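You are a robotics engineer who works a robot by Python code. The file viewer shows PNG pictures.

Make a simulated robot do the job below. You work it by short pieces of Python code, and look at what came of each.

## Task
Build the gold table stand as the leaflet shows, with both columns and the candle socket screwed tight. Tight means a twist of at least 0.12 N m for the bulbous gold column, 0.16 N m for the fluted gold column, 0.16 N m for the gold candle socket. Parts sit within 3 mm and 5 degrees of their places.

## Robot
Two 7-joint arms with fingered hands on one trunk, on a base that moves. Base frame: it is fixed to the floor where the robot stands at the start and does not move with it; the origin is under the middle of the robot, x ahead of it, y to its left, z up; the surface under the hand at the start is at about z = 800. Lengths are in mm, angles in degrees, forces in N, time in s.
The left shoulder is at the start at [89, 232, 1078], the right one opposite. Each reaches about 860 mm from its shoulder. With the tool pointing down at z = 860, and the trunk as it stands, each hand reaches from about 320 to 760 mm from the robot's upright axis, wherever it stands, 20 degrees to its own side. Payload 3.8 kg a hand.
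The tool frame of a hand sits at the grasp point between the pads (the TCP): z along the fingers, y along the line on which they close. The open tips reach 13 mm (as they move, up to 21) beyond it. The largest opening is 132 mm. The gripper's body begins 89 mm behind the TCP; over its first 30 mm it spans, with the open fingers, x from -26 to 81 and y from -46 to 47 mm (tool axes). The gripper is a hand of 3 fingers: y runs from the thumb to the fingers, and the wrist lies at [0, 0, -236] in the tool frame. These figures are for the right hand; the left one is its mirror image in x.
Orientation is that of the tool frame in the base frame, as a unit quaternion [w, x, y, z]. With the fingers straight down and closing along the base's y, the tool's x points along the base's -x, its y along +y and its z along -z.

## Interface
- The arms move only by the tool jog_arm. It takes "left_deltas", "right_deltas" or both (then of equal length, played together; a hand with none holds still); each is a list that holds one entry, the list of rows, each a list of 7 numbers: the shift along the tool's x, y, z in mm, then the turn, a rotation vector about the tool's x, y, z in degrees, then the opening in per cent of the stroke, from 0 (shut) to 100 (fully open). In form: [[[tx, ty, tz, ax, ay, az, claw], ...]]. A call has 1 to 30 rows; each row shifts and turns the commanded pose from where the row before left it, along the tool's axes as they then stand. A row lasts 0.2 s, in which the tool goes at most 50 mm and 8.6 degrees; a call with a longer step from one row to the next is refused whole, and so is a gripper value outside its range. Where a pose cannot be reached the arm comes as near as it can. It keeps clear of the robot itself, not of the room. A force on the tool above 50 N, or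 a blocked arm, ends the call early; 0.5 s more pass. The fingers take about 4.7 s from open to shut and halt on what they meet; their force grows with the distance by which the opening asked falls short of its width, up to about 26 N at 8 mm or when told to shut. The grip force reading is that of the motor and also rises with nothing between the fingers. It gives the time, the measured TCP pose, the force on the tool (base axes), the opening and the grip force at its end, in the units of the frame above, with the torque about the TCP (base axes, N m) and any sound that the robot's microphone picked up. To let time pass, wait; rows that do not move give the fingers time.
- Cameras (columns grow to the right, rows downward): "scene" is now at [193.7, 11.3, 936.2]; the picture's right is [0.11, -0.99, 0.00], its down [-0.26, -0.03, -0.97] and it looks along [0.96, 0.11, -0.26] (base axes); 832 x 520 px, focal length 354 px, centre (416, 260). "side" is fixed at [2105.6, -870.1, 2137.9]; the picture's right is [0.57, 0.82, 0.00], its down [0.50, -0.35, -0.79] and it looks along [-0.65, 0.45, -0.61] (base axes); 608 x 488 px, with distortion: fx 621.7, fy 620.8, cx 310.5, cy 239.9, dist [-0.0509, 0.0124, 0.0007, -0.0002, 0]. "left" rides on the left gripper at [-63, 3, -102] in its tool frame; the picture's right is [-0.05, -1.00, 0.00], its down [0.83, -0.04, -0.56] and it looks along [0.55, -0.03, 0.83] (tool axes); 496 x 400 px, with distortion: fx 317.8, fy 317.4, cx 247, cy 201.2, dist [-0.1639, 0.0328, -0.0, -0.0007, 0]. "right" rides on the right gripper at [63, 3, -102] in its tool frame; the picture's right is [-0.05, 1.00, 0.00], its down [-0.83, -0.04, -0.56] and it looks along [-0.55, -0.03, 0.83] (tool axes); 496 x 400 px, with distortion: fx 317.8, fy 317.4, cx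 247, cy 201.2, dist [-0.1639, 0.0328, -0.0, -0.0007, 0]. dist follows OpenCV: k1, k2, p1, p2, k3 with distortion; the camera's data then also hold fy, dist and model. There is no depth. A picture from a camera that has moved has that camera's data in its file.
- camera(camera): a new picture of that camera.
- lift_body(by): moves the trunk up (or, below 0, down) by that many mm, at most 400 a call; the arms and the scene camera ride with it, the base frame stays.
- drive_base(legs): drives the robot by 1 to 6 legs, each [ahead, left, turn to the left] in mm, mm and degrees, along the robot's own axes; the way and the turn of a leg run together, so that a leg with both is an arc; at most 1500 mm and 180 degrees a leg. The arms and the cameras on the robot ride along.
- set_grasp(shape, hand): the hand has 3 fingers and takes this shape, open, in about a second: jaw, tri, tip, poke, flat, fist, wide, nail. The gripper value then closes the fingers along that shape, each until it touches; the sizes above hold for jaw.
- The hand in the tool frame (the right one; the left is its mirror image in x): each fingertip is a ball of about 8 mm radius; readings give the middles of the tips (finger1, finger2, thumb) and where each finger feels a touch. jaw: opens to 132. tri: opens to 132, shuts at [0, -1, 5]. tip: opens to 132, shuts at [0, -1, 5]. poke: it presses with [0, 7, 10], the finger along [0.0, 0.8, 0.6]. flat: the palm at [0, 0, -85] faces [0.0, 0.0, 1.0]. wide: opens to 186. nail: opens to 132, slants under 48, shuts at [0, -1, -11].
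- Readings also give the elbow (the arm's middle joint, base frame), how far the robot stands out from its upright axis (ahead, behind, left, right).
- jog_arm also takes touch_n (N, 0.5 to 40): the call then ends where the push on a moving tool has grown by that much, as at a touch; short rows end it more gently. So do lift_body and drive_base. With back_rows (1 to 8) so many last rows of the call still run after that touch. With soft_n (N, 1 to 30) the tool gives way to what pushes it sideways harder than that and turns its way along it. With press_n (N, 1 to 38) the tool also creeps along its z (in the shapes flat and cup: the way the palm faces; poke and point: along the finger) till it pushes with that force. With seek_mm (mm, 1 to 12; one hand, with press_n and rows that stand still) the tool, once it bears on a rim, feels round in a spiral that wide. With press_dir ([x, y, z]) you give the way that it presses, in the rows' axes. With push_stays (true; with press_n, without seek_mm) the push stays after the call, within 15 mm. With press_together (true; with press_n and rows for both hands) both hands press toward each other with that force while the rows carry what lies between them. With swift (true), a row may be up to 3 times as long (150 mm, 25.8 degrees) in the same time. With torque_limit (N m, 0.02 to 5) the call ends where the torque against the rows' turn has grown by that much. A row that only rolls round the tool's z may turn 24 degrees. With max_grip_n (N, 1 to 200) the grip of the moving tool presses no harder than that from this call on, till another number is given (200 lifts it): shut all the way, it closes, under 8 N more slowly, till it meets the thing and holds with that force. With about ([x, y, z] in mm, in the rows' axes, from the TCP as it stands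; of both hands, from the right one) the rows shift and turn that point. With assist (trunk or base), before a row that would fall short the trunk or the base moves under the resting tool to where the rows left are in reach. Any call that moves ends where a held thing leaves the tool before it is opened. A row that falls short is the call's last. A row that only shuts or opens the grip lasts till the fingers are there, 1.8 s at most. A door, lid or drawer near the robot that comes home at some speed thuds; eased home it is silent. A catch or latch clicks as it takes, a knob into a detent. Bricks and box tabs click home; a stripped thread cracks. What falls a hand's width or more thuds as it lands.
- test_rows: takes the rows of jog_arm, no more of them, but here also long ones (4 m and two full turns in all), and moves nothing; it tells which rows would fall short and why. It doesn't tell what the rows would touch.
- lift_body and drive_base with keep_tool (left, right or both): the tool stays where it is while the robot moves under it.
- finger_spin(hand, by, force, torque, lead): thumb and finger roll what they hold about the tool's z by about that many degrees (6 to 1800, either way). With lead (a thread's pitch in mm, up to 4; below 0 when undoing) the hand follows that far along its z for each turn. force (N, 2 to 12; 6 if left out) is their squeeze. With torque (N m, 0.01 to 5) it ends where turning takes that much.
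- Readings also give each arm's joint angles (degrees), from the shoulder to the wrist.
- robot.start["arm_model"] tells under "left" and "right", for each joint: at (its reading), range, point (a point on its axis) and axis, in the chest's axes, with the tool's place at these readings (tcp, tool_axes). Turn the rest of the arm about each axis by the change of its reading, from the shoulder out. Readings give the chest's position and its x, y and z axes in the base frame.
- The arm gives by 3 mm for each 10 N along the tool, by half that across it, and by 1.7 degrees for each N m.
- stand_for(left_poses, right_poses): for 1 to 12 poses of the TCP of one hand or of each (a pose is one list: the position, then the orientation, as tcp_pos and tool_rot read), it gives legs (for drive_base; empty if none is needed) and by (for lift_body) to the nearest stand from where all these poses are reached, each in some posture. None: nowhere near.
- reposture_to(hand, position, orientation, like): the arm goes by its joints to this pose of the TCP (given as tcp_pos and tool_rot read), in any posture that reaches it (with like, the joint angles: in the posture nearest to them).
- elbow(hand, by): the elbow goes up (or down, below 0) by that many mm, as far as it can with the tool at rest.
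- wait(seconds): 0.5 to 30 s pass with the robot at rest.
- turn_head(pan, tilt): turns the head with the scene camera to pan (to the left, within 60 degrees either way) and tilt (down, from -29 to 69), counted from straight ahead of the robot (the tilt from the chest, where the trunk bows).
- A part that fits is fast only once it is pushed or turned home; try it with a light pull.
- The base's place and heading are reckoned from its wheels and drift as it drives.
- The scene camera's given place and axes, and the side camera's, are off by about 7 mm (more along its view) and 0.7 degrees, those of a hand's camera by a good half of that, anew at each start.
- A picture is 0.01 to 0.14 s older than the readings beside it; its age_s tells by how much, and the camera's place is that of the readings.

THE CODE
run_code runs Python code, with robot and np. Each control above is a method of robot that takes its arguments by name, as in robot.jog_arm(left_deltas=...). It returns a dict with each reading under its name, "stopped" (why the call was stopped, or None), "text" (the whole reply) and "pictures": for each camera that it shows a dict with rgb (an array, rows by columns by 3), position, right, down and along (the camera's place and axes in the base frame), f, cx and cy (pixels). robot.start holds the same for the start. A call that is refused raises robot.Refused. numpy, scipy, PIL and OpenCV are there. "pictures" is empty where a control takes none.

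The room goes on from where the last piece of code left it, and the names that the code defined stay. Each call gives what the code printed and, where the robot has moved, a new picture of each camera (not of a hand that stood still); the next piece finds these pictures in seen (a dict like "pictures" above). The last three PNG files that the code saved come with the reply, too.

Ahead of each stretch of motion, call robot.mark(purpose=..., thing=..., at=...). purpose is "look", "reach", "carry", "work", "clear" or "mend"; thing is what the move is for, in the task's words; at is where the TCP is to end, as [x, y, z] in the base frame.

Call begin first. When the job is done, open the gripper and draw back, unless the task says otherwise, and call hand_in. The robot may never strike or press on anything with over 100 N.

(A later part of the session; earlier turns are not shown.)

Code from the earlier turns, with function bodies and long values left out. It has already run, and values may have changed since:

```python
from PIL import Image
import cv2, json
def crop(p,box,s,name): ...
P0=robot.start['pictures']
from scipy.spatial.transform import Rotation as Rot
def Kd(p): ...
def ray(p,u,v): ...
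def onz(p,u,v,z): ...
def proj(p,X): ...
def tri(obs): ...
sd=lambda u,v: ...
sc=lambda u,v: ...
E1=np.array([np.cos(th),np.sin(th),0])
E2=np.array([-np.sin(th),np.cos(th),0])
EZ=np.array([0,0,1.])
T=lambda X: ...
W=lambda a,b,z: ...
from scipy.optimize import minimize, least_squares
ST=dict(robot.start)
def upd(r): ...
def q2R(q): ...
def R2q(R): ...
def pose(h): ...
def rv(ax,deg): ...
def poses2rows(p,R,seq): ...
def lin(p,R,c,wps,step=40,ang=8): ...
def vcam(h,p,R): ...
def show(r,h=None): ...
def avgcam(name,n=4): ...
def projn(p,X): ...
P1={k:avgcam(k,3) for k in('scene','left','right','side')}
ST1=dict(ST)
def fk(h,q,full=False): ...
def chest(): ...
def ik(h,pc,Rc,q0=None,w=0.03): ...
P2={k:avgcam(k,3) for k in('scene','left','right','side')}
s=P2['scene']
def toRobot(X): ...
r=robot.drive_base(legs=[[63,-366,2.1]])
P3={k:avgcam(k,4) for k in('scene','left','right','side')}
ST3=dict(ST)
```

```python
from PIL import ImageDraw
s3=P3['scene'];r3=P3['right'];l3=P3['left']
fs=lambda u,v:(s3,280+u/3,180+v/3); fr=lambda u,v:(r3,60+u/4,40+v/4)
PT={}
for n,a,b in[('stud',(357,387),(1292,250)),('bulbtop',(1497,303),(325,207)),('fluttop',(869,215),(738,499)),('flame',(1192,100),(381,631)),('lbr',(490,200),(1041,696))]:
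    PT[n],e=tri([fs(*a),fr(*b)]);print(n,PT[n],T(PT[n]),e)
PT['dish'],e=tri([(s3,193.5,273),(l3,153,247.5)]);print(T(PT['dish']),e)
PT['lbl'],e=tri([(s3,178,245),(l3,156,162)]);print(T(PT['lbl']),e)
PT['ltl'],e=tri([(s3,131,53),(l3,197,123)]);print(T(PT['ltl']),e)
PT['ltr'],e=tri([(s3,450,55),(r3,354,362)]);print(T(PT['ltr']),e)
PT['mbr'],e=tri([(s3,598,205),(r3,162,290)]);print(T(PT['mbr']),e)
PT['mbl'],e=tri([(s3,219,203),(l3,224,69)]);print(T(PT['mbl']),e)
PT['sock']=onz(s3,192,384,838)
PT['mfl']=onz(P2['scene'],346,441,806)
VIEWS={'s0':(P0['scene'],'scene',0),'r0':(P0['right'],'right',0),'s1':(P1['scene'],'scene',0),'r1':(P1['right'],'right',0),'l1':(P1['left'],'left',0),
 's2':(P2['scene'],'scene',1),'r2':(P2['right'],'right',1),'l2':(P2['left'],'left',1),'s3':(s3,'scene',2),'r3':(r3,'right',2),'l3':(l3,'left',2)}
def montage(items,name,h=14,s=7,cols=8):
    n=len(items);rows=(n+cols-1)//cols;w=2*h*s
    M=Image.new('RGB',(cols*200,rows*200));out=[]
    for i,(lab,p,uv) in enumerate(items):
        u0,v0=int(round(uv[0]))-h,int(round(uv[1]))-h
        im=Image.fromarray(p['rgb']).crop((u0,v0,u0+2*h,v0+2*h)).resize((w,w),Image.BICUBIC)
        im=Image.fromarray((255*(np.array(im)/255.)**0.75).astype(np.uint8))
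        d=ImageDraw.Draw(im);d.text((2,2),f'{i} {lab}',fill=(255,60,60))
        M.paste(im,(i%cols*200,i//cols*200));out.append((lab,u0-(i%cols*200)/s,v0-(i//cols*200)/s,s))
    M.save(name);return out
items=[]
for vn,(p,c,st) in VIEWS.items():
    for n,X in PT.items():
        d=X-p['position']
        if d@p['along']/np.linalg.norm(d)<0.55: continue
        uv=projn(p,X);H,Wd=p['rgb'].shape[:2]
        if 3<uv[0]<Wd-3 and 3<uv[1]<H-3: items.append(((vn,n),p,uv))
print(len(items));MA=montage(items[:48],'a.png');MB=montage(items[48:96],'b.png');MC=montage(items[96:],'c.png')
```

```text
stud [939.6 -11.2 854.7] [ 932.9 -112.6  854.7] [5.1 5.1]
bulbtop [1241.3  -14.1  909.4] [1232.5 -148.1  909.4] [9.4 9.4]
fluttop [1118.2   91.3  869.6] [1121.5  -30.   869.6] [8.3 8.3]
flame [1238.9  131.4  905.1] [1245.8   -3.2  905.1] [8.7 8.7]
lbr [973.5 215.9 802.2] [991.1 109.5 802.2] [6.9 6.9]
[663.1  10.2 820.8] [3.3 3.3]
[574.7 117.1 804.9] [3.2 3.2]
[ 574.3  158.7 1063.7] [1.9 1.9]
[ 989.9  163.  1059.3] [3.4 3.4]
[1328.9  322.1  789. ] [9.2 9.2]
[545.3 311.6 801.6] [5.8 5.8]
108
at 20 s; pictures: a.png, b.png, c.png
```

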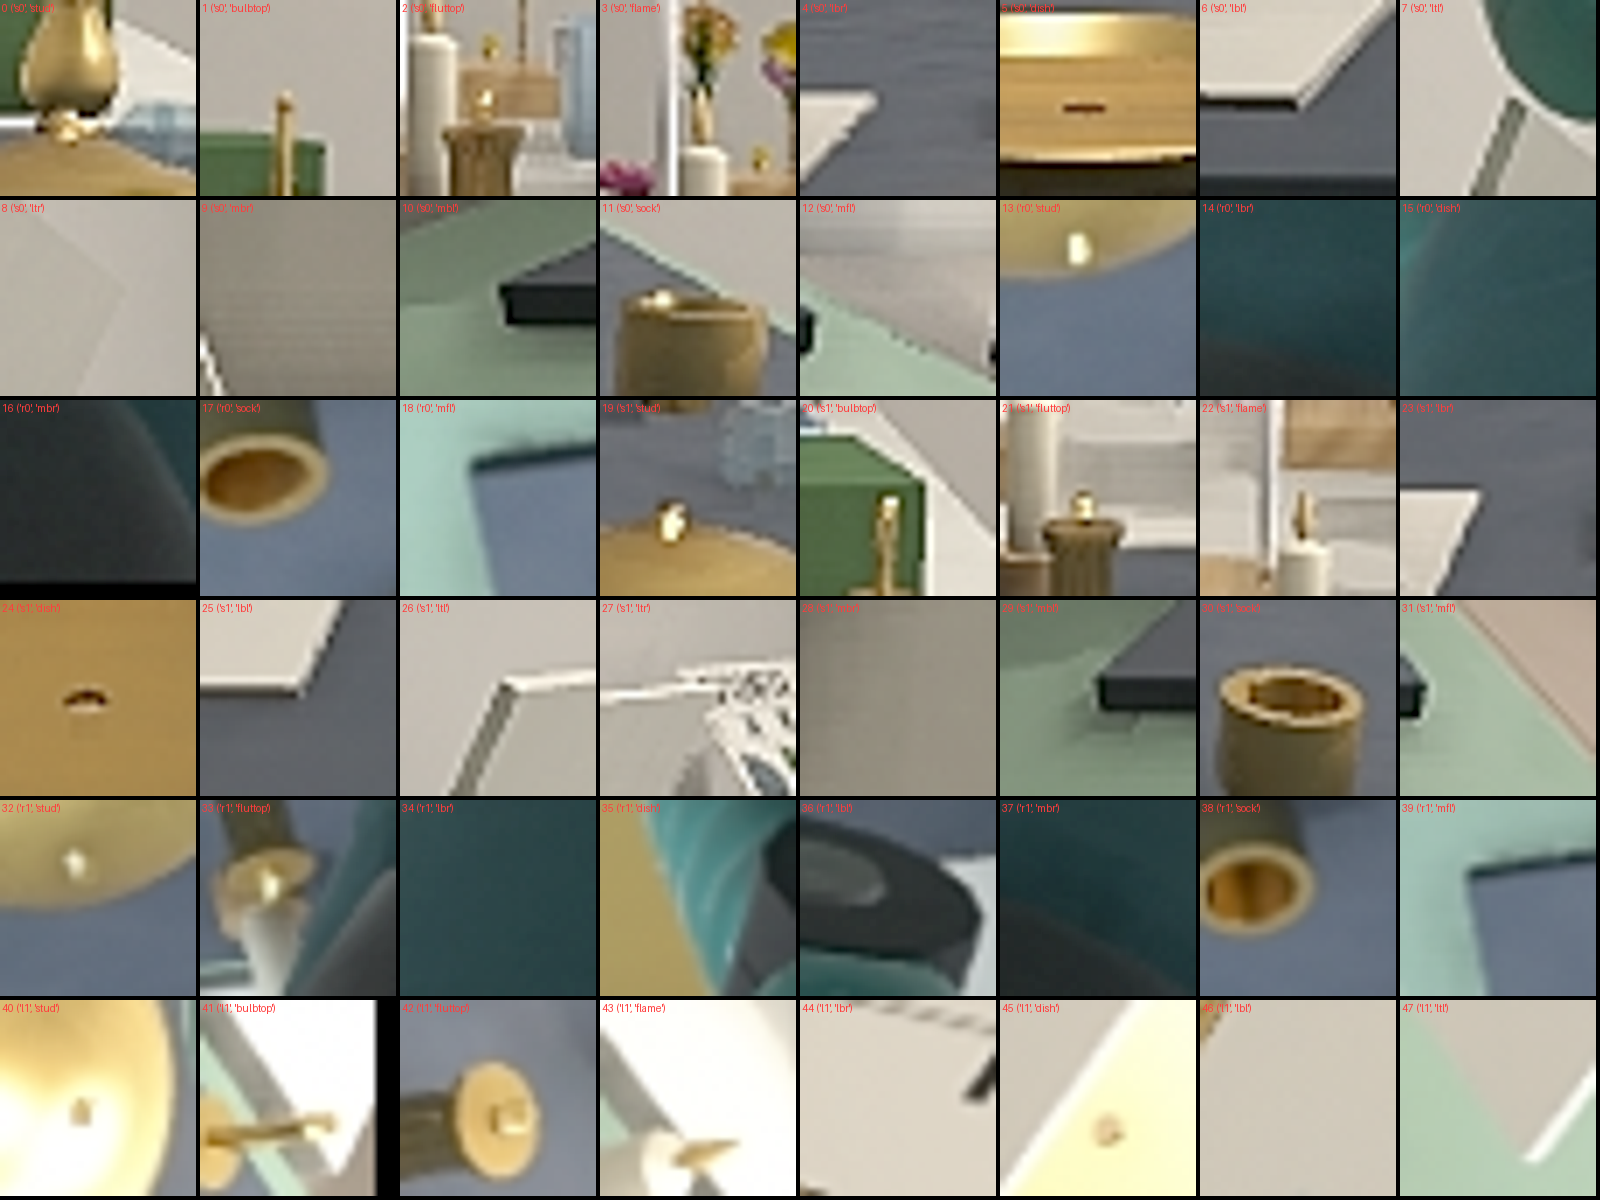

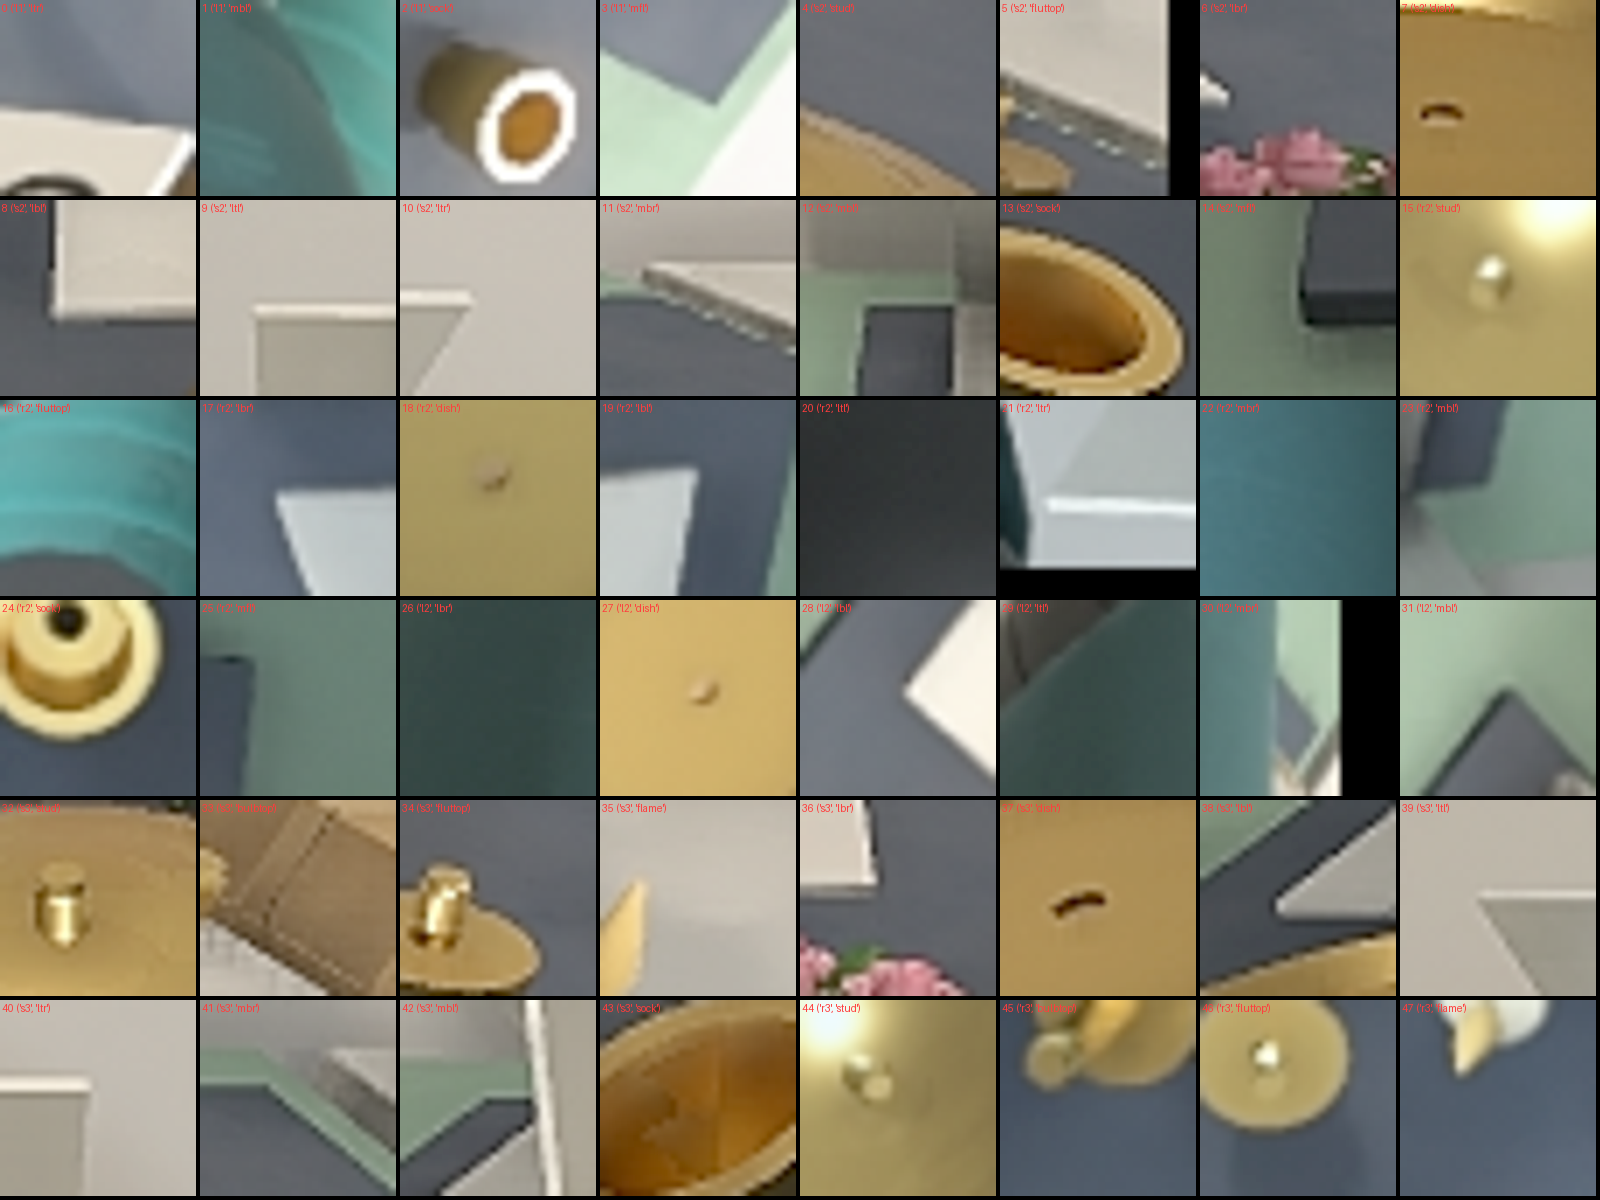

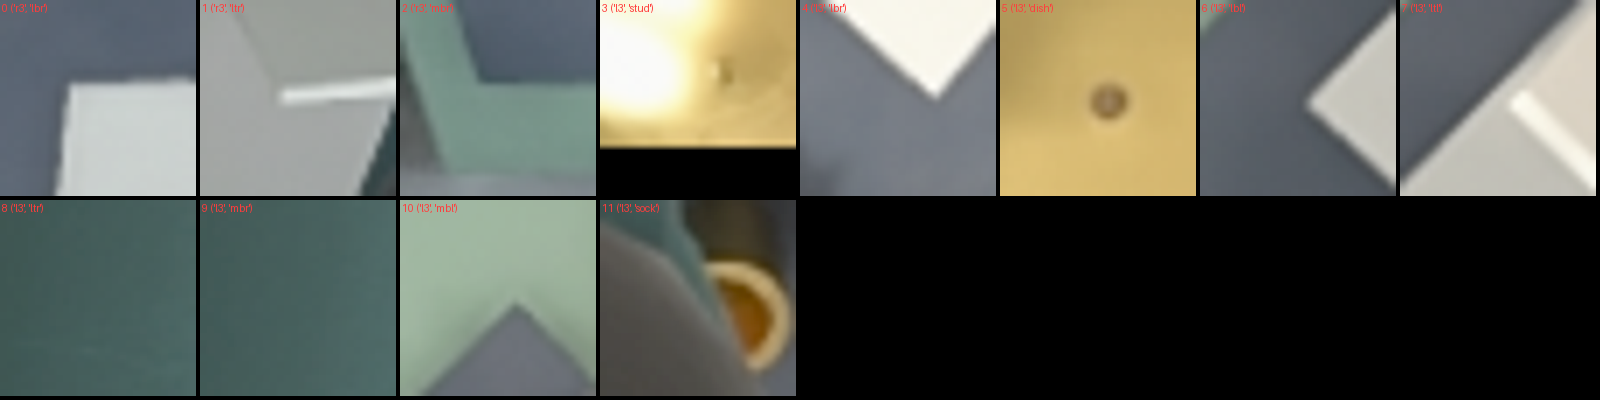

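```python
OBS=[]
def addM(M,d):
    for i,(x,y) in d.items():
        (vn,n),u0,v0,s=M[i];OBS.append((vn,n,u0+x/s,v0+y/s))
addM(MA,{1:(285,93),2:(485,89),4:(879,93),5:(1084,108),6:(1297,100),7:(1518,102),8:(127,289),10:(500,286),11:(693,307),13:(1080,266),17:(258,478),18:(470,471),19:(674,503),20:(890,497),21:(1085,492),22:(1302,487),23:(1482,491),24:(85,702),25:(298,687),26:(507,685),29:(1095,679),30:(1293,696),31:(1425,685),32:(77,874),38:(1252,889),39:(1467,881),41:(328,1125),42:(520,1117),43:(741,1143),45:(1109,1130),47:(1528,1162)})
addM(MB,{0:(190,133),2:(528,126),3:(715,107),6:(1230,96),7:(1442,116),8:(55,309),9:(255,312),10:(471,299),12:(865,306),14:(1299,293),15:(1485,290),17:(276,493),18:(493,473),19:(698,470),21:(1047,504),23:(1490,485),24:(68,648),25:(254,660),27:(704,691),28:(904,691),31:(1509,688),32:(63,875),34:(450,875),35:(643,878),36:(877,884),37:(1080,909),38:(1275,906),39:(1477,895),40:(90,1085),41:(268,1086),42:(487,1098),44:(878,1086),45:(1049,1064),46:(1268,1083),47:(1459,1076)})
addM(MC,{0:(70,85),1:(280,97),2:(479,83),4:(936,99),5:(1109,102),6:(1308,103),7:(1516,96),10:(517,301)})
OBS+=[('s3','bulbtop',280+1497/3,180+303/3),('s3','sock',192,384),('s2','stud',560+724/5,210+311/5),('s2','sock',560+188/5,210+611/5),('s2','fluttop',560+1235/5,210+78/5)]
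CE={c:np.zeros(6) for c in('scene','left','right')};OD={0:np.zeros(3),1:np.zeros(3),2:np.zeros(3)}
def corr(p,c,st=2,ce=None,od=None,ve=None):
    e=(CE if ce is None else ce)[c];o=(OD if od is None else od)[st]
    if ve is not None: e=e+ve
    A=np.array([p['right'],p['down'],p['along']]).T;pos=p['position']+A@e[:3];A=A@Rot.from_rotvec(np.radians(e[3:])).as_matrix()
    if st!=2:
        Rz=Rot.from_rotvec([0,0,np.radians(o[2])]).as_matrix();c0=np.array([900,0,0.]);pos=Rz@(pos-c0)+c0+[o[0],o[1],0];A=Rz@A
    q=dict(p);q['position']=pos;q['right'],q['down'],q['along']=A.T;return q
KNOWN=[]  # (view, X, u, v, sigma)
PRI=[]    # (name, X, sigma3)
def BA(verbose=True):
    global CE,OD,VE
    names=sorted({o[1] for o in OBS});cs=list(CE);vs=list(VIEWS)
    x0=np.r_[np.concatenate([CE[c] for c in cs]),OD[0],OD[1],np.concatenate([PT[n] for n in names]),np.zeros(6*len(vs))]
    k=24+3*len(names)
    byv={v:[o for o in OBS if o[0]==v] for v in vs}
    def un(x): return {c:x[6*i:6*i+6] for i,c in enumerate(cs)},{0:x[18:21],1:x[21:24],2:np.zeros(3)},{n:x[24+3*i:27+3*i] for i,n in enumerate(names)},{v:x[k+6*i:k+6*i+6] for i,v in enumerate(vs)}
    def f(x,rep=False):
        ce,od,pt,ve=un(x);res=[]
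        for v in vs:
            p,c,st=VIEWS[v];q=corr(p,c,st,ce,od,ve[v])
            if byv[v]:
                e=projn(q,np.array([pt[o[1]] for o in byv[v]]))-np.array([o[2:4] for o in byv[v]]);res.append(e.ravel()/.35)
                if rep:
                    for o,ee in zip(byv[v],e):
                        if np.abs(ee).max()>.9: print('  big',o[:2],ee)
            for kn in KNOWN:
                if kn[0]==v:
                    e=projn(corr(p,c,2,ce,od),kn[1])-kn[2:4];res.append(e/kn[4])
                    if rep: print('  known',v,e)
            res.append(ve[v]/[.4,.4,.4,.08,.08,.08])
        for c in cs: res.append(ce[c]/(np.array([5,5,8,.6,.6,.6]) if c=='scene' else np.array([3,3,4,.35,.35,.35])))
        res+= [od[0]/[20,20,2],od[1]/[10,10,1]]
        res.append(np.array([pt['mbl'][2]-pt['mfl'][2],pt['mbr'][2]-pt['mfl'][2],pt['lbl'][2]-pt['lbr'][2],pt['ltl'][2]-pt['ltr'][2]])/.3)
        for n,X,sg in PRI: res.append((pt[n]-X)/sg)
        return np.concatenate(res)
    s=least_squares(f,x0,loss='soft_l1',f_scale=2,x_scale='jac');CE,OD,pt,VE=un(s.x);PT.update(pt)
    sd_=np.sqrt(np.diag(np.linalg.inv(s.jac.T@s.jac)));sc_,so,sp,_=un(sd_)
    if verbose:
        f(s.x,True);print('cost',s.cost,len(s.fun))
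        for c in cs: print(c,np.round(CE[c],2).tolist(),np.round(sc_[c],2).tolist())
        print(OD)
        for n in names: print(n,PT[n],T(PT[n]),sp[n])
BA()
```

```text
big ('l1', 'fluttop') [ 1.1 -0.1]
cost 48.217354915261694 252
scene [1.93, -0.86, -9.9, 0.14, 0.49, -0.14] [2.19, 2.19, 2.09, 0.05, 0.18, 0.09]
left [-0.99, -0.35, -1.3, 0.19, -0.16, 0.27] [2.21, 2.32, 2.34, 0.1, 0.08, 0.19]
right [0.76, 2.96, 1.47, -0.39, 0.37, 0.1] [2.23, 2.05, 2.12, 0.1, 0.14, 0.16]
{0: array([1.4, 4.9, 0.2]), 1: array([ 1.9,  0.4, -0.1]), 2: array([0., 0., 0.])}
bulbtop [1242.3  -15.1  915.9] [1233.4 -149.2  915.9] [2.6 2.3 2.4]
dish [656.3  82.  820.6] [661.3  10.6 820.6] [2.3 2.  2.5]
flame [1238.6  125.8  915.4] [1244.9   -8.7  915.4] [2.6 2.4 2.4]
fluttop [1120.7   92.8  876. ] [1124.2  -28.7  876. ] [2.3 2.1 2.4]
lbl [557.2 178.2 806.4] [573.2 117.  806.4] [2.5 2.2 2.6]
lbr [976.1 220.3 806.6] [994.2 113.5 806.6] [2.3 2.1 2.6]
ltl [ 552.8  219.8 1068.9] [ 573.3  158.8 1068.9] [2.6 2.2 2.1]
ltr [ 972.2  262.7 1068.8] [ 994.8  156.2 1068.8] [2.3 2.2 2.1]
mbl [508.3 372.5 803.1] [545.5 315.4 803.1] [2.9 2.7 2.6]
mbr [1284.5  450.7  803.1] [1325.7  309.3  803.1] [3.3 3.5 2.6]
mfl [ 567.5 -204.1  803.1] [ 542.2 -264.2  803.1] [2.5 2.2 2.6]
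sock [ 788.3 -101.5  840. ] [ 772.8 -186.1  840. ] [2.1 1.9 2.5]
stud [939.3  -6.4 855.1] [ 933.1 -107.8  855.1] [2.  1.9 2.5]
at 20 s; pictures: none, as the robot has not moved
```

```python
def circ(c,r,n=72,ax=(0,0,1)):
    ax=np.array(ax,float);ax/=np.linalg.norm(ax);u=np.cross(ax,[0.0,1,0.01]);u/=np.linalg.norm(u);v=np.cross(ax,u)
    t=np.linspace(0,2*np.pi,n,endpoint=False);return np.array(c)+r*(np.cos(t)[:,None]*u+np.sin(t)[:,None]*v)
def sph(p,c,r,n=48):
    d=np.array(c)-p['position'];D_=np.linalg.norm(d);return circ(p['position']+d*(1-r*r/D_**2),r*np.sqrt(1-r*r/D_**2),n,d)
def over(p,box,s,curves,name=None,gam=0.8):
    box=[int(round(b)) for b in box]
    im=Image.fromarray(p['rgb']).crop(box);im=im.resize((int(im.width*s),int(im.height*s)),Image.BICUBIC)
    im=Image.fromarray((255*(np.array(im)/255.)**gam).astype(np.uint8));d=ImageDraw.Draw(im)
    for i,cv in enumerate(curves):
        uv=(projn(p,np.atleast_2d(cv))-box[:2])*s
        for x,y in uv: d.ellipse((x-1.2,y-1.2,x+1.2,y+1.2),fill=[(255,0,0),(0,255,255),(255,0,255),(0,255,0)][i%4])
    if name: im.save(name)
    return im
def hcat(ims,name):
    M=Image.new('RGB',(sum(i.width for i in ims),max(i.height for i in ims)));x=0
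    for i in ims: M.paste(i,(x,0));x+=i.width
    M.save(name)
def tips(h,st=None):
    st=st or ST;return np.array(st[h+'_tcp_pos'])+np.array(st[h+'_fingertips'])@q2R(st[h+'_tool_rot']).T
def at(p,X,h,s,curves,**k):
    uv=projn(p,np.array(X,float));return over(p,(uv[0]-h,uv[1]-h,uv[0]+h,uv[1]+h),s,curves,**k)
for h,nm in(('right','a.png'),('left','b.png')):
    q=corr(P3[h],h);tp=tips(h,ST3);print(ST3[h+'_fingertips'])
    hcat([at(q,t,40,6,[sph(q,t,8)]) for t in tp],nm)
q=corr(P1['scene'],'scene')
hcat([at(q,t,25,6,[sph(q,t,8,24)]) for t in list(tips('left',ST1))+list(tips('right',ST1)[:2])],'c.png')
```

```text
[[11.4, 74.5, 5.0], [-12.1, 74.2, 4.8], [0.6, -75.6, 4.1]]
[[-12.7, 73.6, 5.1], [12.5, 74.3, 4.7], [0.0, -75.1, 3.7]]
at 20 s; pictures: a.png, b.png, c.png
```

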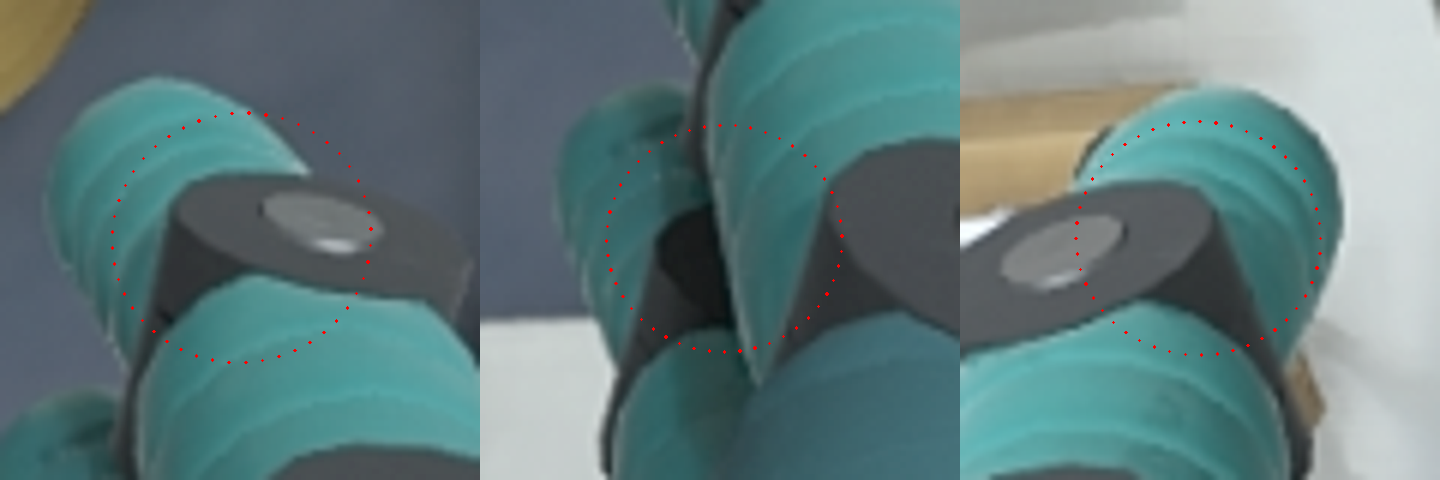

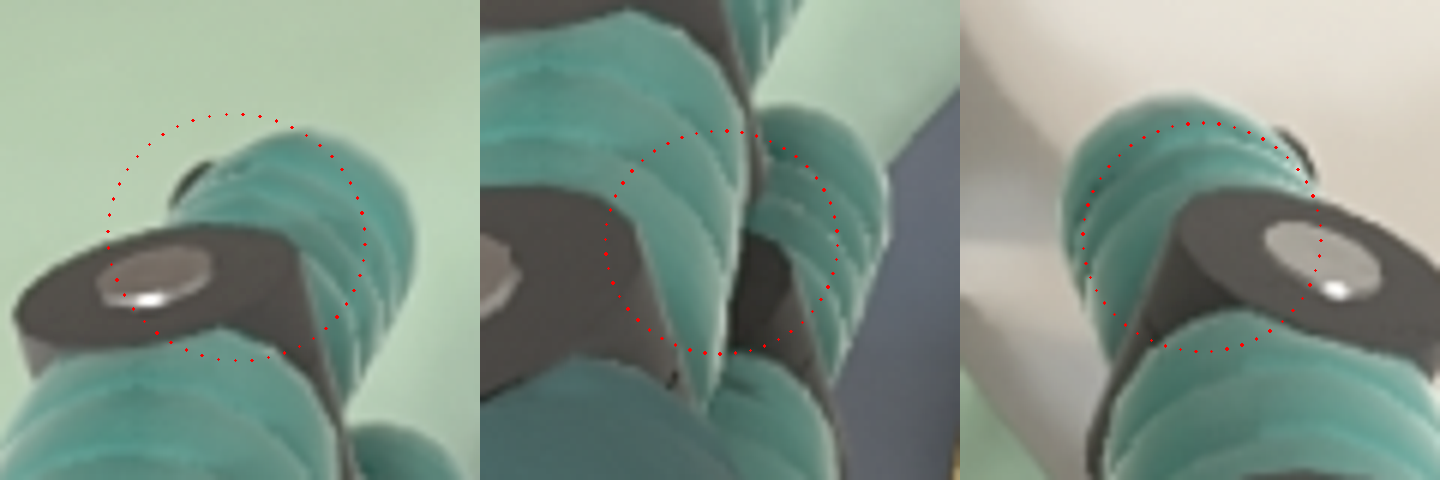

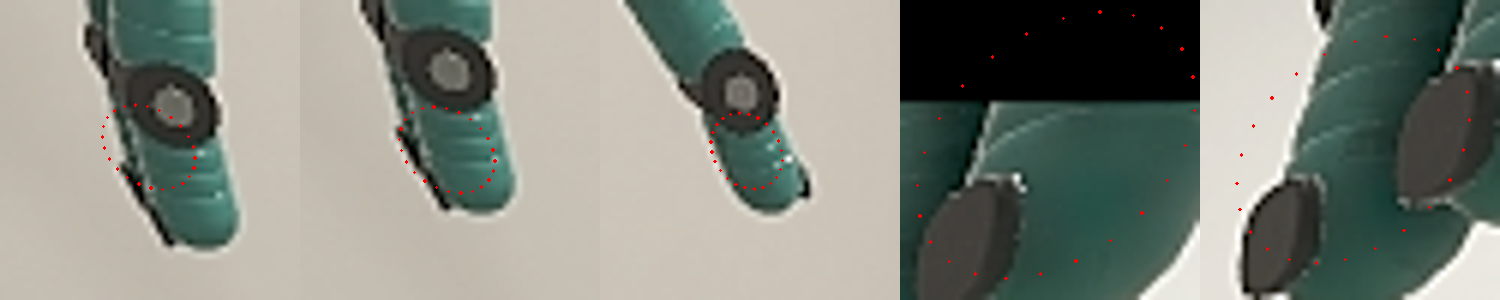

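```python
def V(vn):
    p,c,st=VIEWS[vn];return corr(p,c,st,ve=VE.get(vn))
def elev(p,c,half,z0,z1,s=6,gam=0.7):
    d=np.array(c)-p['position'];d[2]=0;d/=np.linalg.norm(d);u=np.cross(d,EZ)
    xx,zz=np.meshgrid((np.arange(int(2*half*s))+.5)/s-half,z1-(np.arange(int((z1-z0)*s))+.5)/s)
    X=np.array([c[0],c[1],0])+xx[...,None]*u+zz[...,None]*EZ;uv=(projn(p,X)-.5).astype(np.float32)
    im=Image.fromarray((255*(cv2.remap(p['rgb'],uv[...,0],uv[...,1],cv2.INTER_CUBIC)/255.)**gam).astype(np.uint8));dr=ImageDraw.Draw(im)
    for z in range(int(np.ceil(z0/10))*10,int(z1),10):
        dr.text((0,(z1-z)*s-5),str(z),fill=(255,0,0))
        for x in range(-int(half//10)*10,int(half)+1,10): dr.ellipse(((x+half)*s-1,(z1-z)*s-1,(x+half)*s+1,(z1-z)*s+1),fill=(255,0,0) if x else (0,255,255))
    return im
ballc,e=tri([(V('s3'),605.7,384.7),(V('r3'),60+750/4,40+56/4)]);print(ballc,e);PT['ball']=ballc
hcat([elev(V('s0'),PT['bulbtop'],30,795,925),elev(V('s1'),PT['bulbtop'],30,795,925),elev(V('s0'),PT['fluttop'],30,795,925),elev(V('s0'),PT['sock'],30,795,925)],'a.png')
hcat([elev(V('s0'),PT['stud'],70,790,870),elev(V('s0'),PT['dish'],70,790,870)],'b.png')
def prof(c,pr,n=48): return [circ([c[0],c[1],z],r,n) for r,z in pr]
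bp=[(14,803),(14,812),(21,837),(16.5,877),(4,916)]
hcat([at(V('s3'),PT['bulbtop']-[0,0,55],65,6,prof(PT['bulbtop'],bp)),at(V('s3'),ballc,35,10,[sph(V('s3'),ballc,21)])],'c.png')
```

```text
[1125.5  -47.2  821. ] [0.4 0.4]
at 20 s; pictures: a.png, b.png, c.png
```

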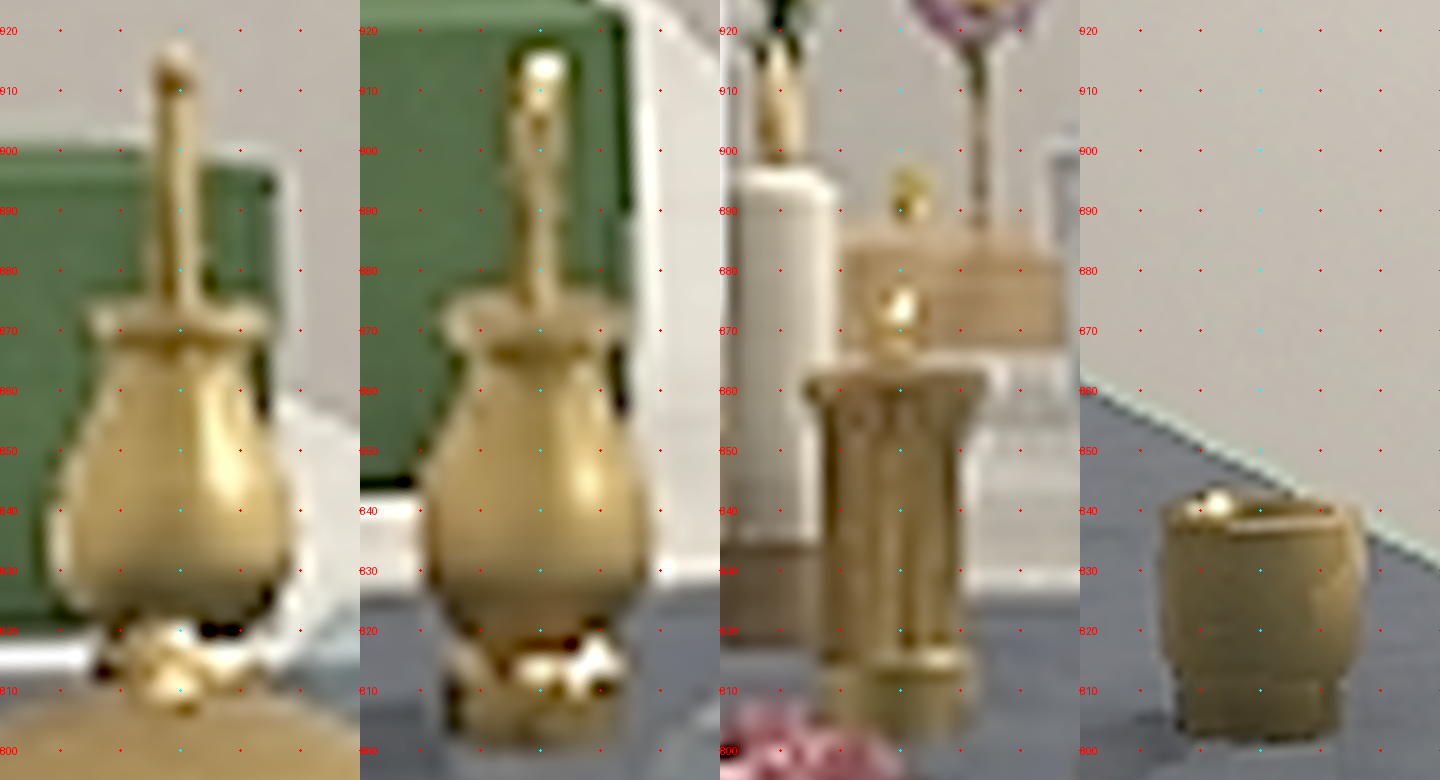

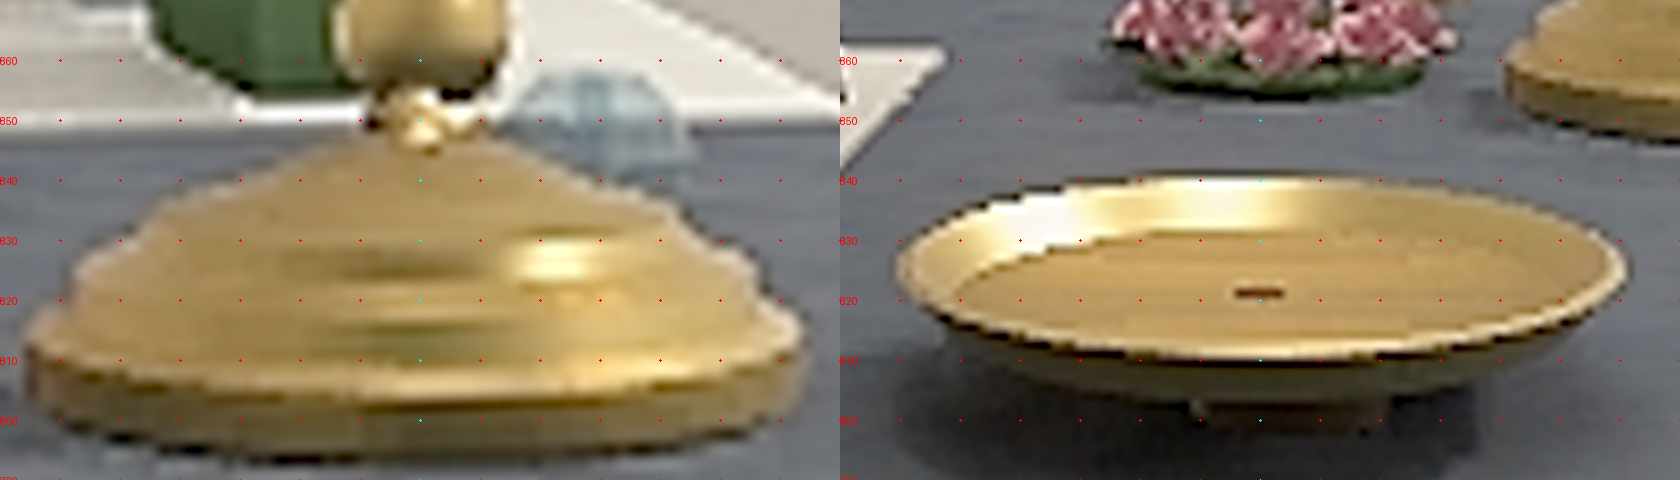

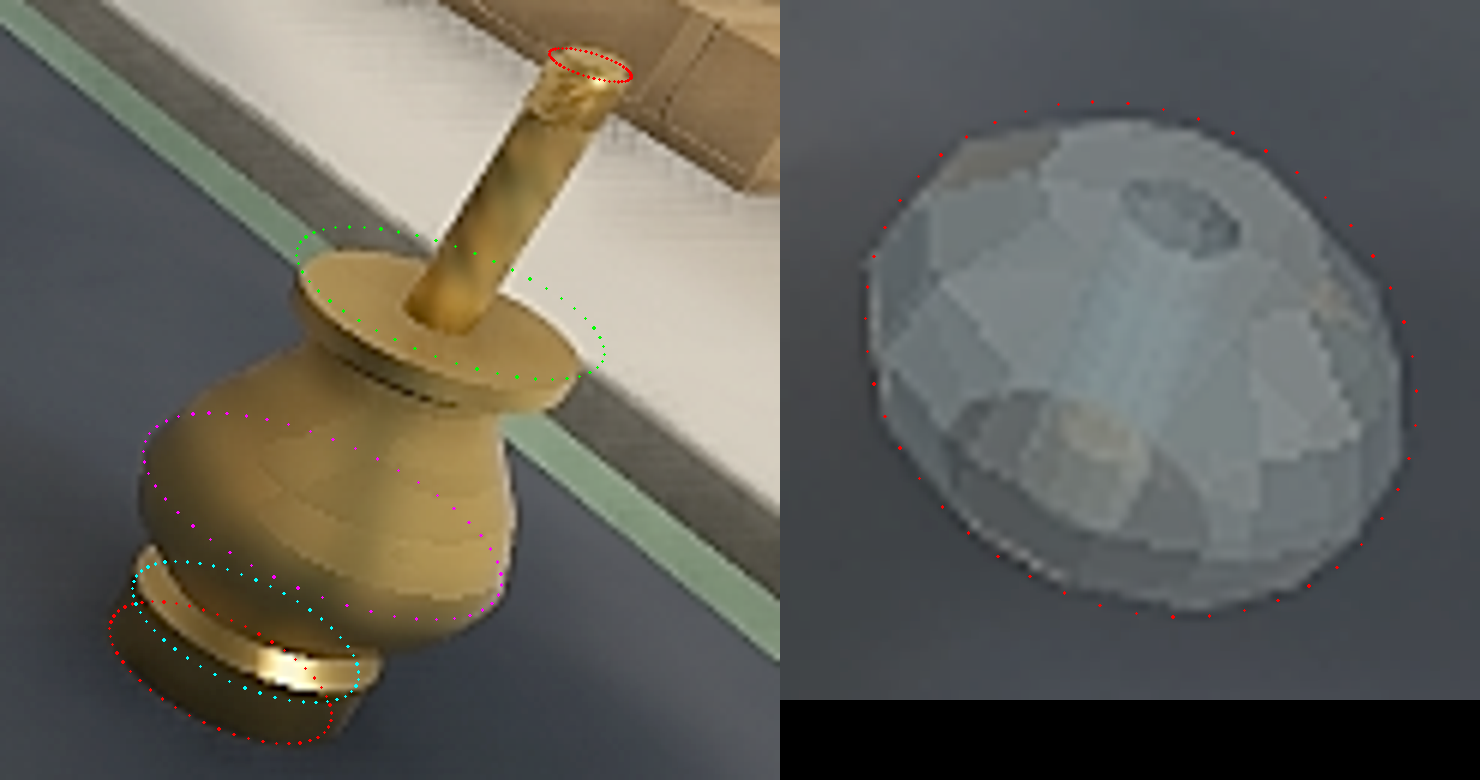

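```python
def ikw(h,p,R,q0=None,w=0.03):
    cp,cR=chest();q,e=ik(h,cR.T@(p-cp),cR.T@R,q0,w);el=cp+cR@fk(h,q,True)[2][3];return q,e,el
def Rdown(psi):  # psi: turn about tool z (clockwise from above) from 'tool x toward the robot'
    x=-E2;z=-EZ;return np.array([x,np.cross(z,x),z]).T@rv([0,0,1],psi)
def Rside(az,el,roll=0):
    d=np.cos(np.radians(el))*(np.cos(np.radians(az))*E1+np.sin(np.radians(az))*E2)-np.sin(np.radians(el))*EZ
    x=-EZ-d*(d@-EZ);x/=np.linalg.norm(x);return np.array([x,np.cross(d,x),d]).T@rv([0,0,1],roll)
B=PT['stud'].copy()
for az in(0,20,40):
  for el in(28,):
    R=Rside(az,el);u=np.cos(np.radians(az))*E1+np.sin(np.radians(az))*E2;p=np.r_[B[:2],842]-52*u
    for q0 in([60,45,-50,90,60,-60,120],[60,45,-50,90,0,-60,-150],[60,20,0,80,-30,-60,-150],ST['left_joint angles'],[60,45,-50,90,160,60,0],[60,45,-50,90,-160,60,0]):
        q,e,elb=ikw('left',p,R,q0);print(az,el,q,round(e,1),T(elb))
for psi in(0,-90,-150,-180):
    print(psi,ikw('right',np.r_[PT['bulbtop'][:2],848],Rdown(psi),[60,55,-50,100,75,-88,-40-psi])[0],ikw('right',np.r_[B[:2],890],Rdown(psi),[75,25,-55,80,70,-95,-20-psi])[0])
```

```text
0 28 [ 43.8  44.1 -43.9  81.8 116.4 -56.3  12.3] 0.0 [ 522.9 -362.7  999.9]
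0 28 [  48.9   48.2  -54.1   82.1  -53.9   50.5 -172. ] 0.0 [ 512.5 -349.7 1026.9]
0 28 [  38.4   37.1  -30.9   81.5  -75.5   65.2 -163.9] 0.0 [ 545.4 -378.4  965.8]
0 28 [  90.4  -18.9  125.    82.1  -40.3 -115.   -54. ] 0.0 [ 866.2 -287.6 1092.9]
0 28 [ 55.9  51.8 -66.7  82.3 139.  -44.7   0.8] 0.0 [ 507.1 -333.6 1058.9]
0 28 [  83.7   51.9 -113.1   82.3 -164.   -38.7  -38.2] 0.0 [ 540.5 -276.8 1161.7]
20 28 [ 36.4  52.5 -48.9 103.6  95.5 -28.6  43.6] 0.0 [ 480.6 -405.9 1005.6]
20 28 [  59.2   61.3  -82.   104.2  -35.3    8.4 -172. ] 0.0 [ 473.6 -348.5 1096.1]
20 28 [  27.4   42.9  -33.2  103.2  -94.1   42.2 -136.2] 0.0 [ 508.6 -436.3  954.8]
20 28 [ 101.6  -23.   144.5  103.2  -34.1 -106.9  -57.5] 0.0 [ 903.5 -300.3 1132.9]
20 28 [ 56.5  60.9 -78.2 104.2 132.4  -9.9  19. ] 0.0 [ 471.9 -354.7 1086.7]
20 28 [  66.9   61.6  -92.5  104.3 -164.    -7.2  -39.6] 0.0 [ 480.7 -331.9 1121.1]
40 28 [ 32.   52.2 -54.  118.6  22.  -27.6 120.3] 0.0 [ 478.4 -427.   991.4]
40 28 [  64.9   60.   -95.4  119.2  -25.3  -28.6 -172. ] 0.0 [ 483.8 -333.3 1107.2]
40 28 [  64.8   60.   -95.4  119.2  -25.3  -28.6 -172. ] 0.1 [ 483.7 -333.4 1107.1]
40 28 [  7.6 -23.   12.9 117.3  33.2 -83.3  26.4] 0.1 [ 824.7 -550.4  878.7]
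40 28 [ 56.8  60.  -85.5 119.2 164.   26.2  -5.7] 0.0 [ 475.  -353.6 1081.8]
40 28 [  35.8   54.3  -59.   118.8 -164.    26.2  -50.8] 0.0 [ 473.9 -414.  1007.1]
0 [ 52.9  65.4 -50.4 106.1  75.1 -87.5 -41.3] [ 76.6  21.  -56.9  80.1  68.2 -99.2 -21.8]
-90 [  53.    65.5  -50.6  106.1   75.2  -87.4 -131.3] [  54.3  -23.    13.8   81.2  -19.1 -115.   172. ]
-150 [ 52.9  65.4 -50.3 106.   75.1 -87.5 168.6] [  63.4    7.   -31.5   78.3   40.5 -115.   172. ]
-180 [ 52.9  65.4 -50.4 106.1  75.1 -87.5 138.7] [ 76.6  21.  -56.9  80.1  68.2 -99.2 158.2]
at 20 s; pictures: none, as the robot has not moved
```

```python
AZ=8;UH=np.cos(np.radians(AZ))*E1+np.sin(np.radians(AZ))*E2
RH=Rside(AZ,28,0)
pre=np.r_[B[:2],930]-130*UH
qL,e,elb=ikw('left',pre,RH,[48,50,-52,95,110,-45,25]);print(qL,e,T(elb))
cp,cR=chest();q0=np.array(ST['left_joint angles'])
for t in np.linspace(0,1,11):
    p,R,pts_=fk('left',q0+(qL-q0)*t,True);print(T(cp+cR@p),'wrist',T(cp+cR@pts_[5]),'elb',T(cp+cR@pts_[3]))
print(T(pose('right')[0]))
```

```text
[ 42.7  66.5 -44.3 100.6 128.3 -47.   19.2] 0.005127990269363059 [ 438.2 -404.7 1082.2]
[ 602.3  121.  1226.6] wrist [ 630.6   -1.8 1426.5] elb [ 731.1 -236.2 1270.3]
[ 546.7  140.3 1251.2] wrist [ 577.   -21.  1421.3] elb [ 696.1 -231.4 1245.2]
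[ 510.6  150.6 1285.2] wrist [ 543.6  -42.1 1418. ] elb [ 661.8 -232.  1219.5]
[ 504.   155.1 1317.1] wrist [ 529.7  -59.7 1412.6] elb [ 628.6 -238.  1193.8]
[ 529.7  156.  1332.1] wrist [ 531.9  -70.4 1399.9] elb [ 596.5 -249.1 1168.9]
[ 581.3  152.1 1317.1] wrist [ 545.4  -74.2 1375. ] elb [ 565.8 -265.1 1145.7]
[ 646.   137.2 1266.6] wrist [ 564.3  -74.1 1334.3] elb [ 536.6 -285.7 1124.9]
[ 708.8  102.9 1186.5] wrist [ 582.8  -75.5 1276.7] elb [ 509.  -310.6 1107.3]
[ 758.4   44.6 1092.2] wrist [ 596.1  -85.4 1204.5] elb [ 483.2 -339.3 1093.8]
[ 789.9  -35.  1002.2] wrist [ 601.3 -110.4 1123.2] elb [ 459.5 -370.9 1085.2]
[ 804.4 -126.   930. ] wrist [ 597.7 -155.1 1040.9] elb [ 438.2 -404.7 1082.2]
[1118.7 -173.3 1165.1]
at 20 s; pictures: none, as the robot has not moved
```

```python
robot.mark(purpose='reach',thing='gold foot of the table stand',at=pre.tolist())
r=robot.reposture_to(hand='left',position=pre.tolist(),orientation=R2q(RH),like=qL.tolist());show(r)
def snap(vn,c,n=3):
    VIEWS[vn]=(avgcam(c,n),c,2);return corr(VIEWS[vn][0],c)
snap('l4','left');snap('s4','scene');ST4=dict(ST)
```

```text
t 24.6 stopped: None
  left [812.7, -38.4, 929.4] [0.512, -0.105, 0.85, 0.062] F [-0.3, -0.2, 0.1] M [0.0, -0.05, -0.01] w 131.8 g 0.2 q [41.0, 65.3, -41.7, 100.2, 126.7, -48.7, 19.9] elb [482.3, -360.4, 1076.7]
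  right [1131.0, -51.2, 1165.0] [0.0, 0.745, -0.667, 0.0] F [0.2, -0.4, -0.2] M [-0.01, 0.0, 0.01] w 132.3 g 0.0 q [96.0, 59.4, -47.0, 103.1, 107.5, -115.1, -19.3] elb [1384.1, -140.1, 1268.1]
at 25 s; pictures: scene, left, side
```

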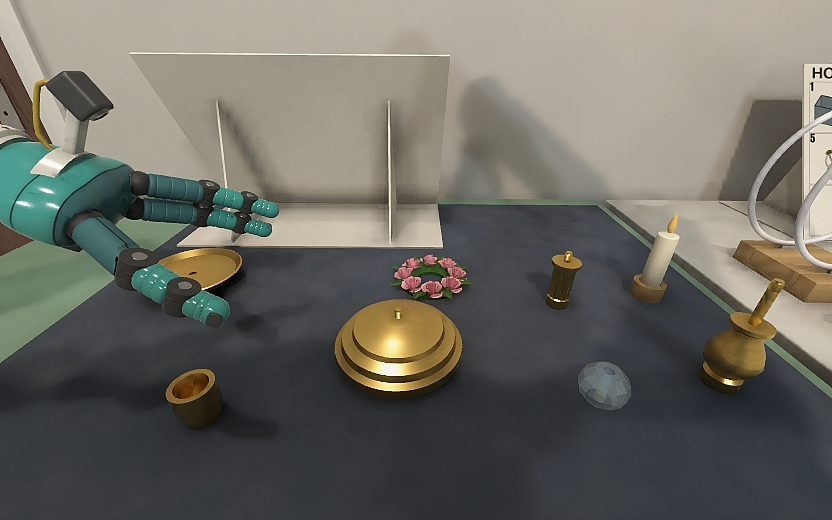

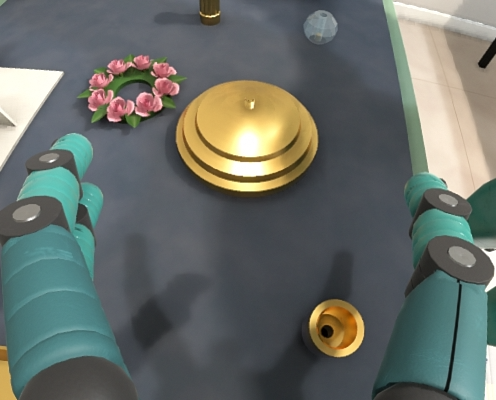

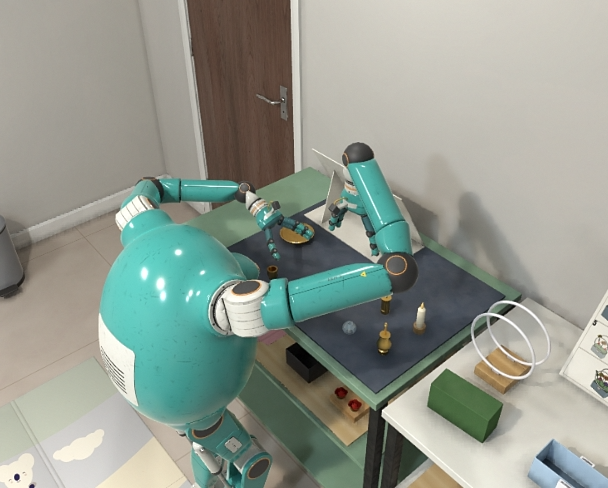

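```python
q=corr(VIEWS['s4'][0],'scene');tp=tips('left');print(ST['left_fingertips'])
over(q,(120,160,300,340),6,[sph(q,t,8,24) for t in tp],'a.png')
q=corr(VIEWS['l4'][0],'left')
basep=[(65,803),(65,812),(57,824),(44,834),(4,855)]
hcat([over(q,(165,70,330,200),6,prof(B,basep)),at(q,PT['sock'],40,7,prof(PT['sock'],[(16.5,840),(12,840),(4,822)]))],'b.png')
```

```text
[[-12.7, 73.6, 5.1], [12.5, 74.3, 4.7], [0.0, -75.1, 3.7]]
at 25 s; pictures: a.png, b.png
```

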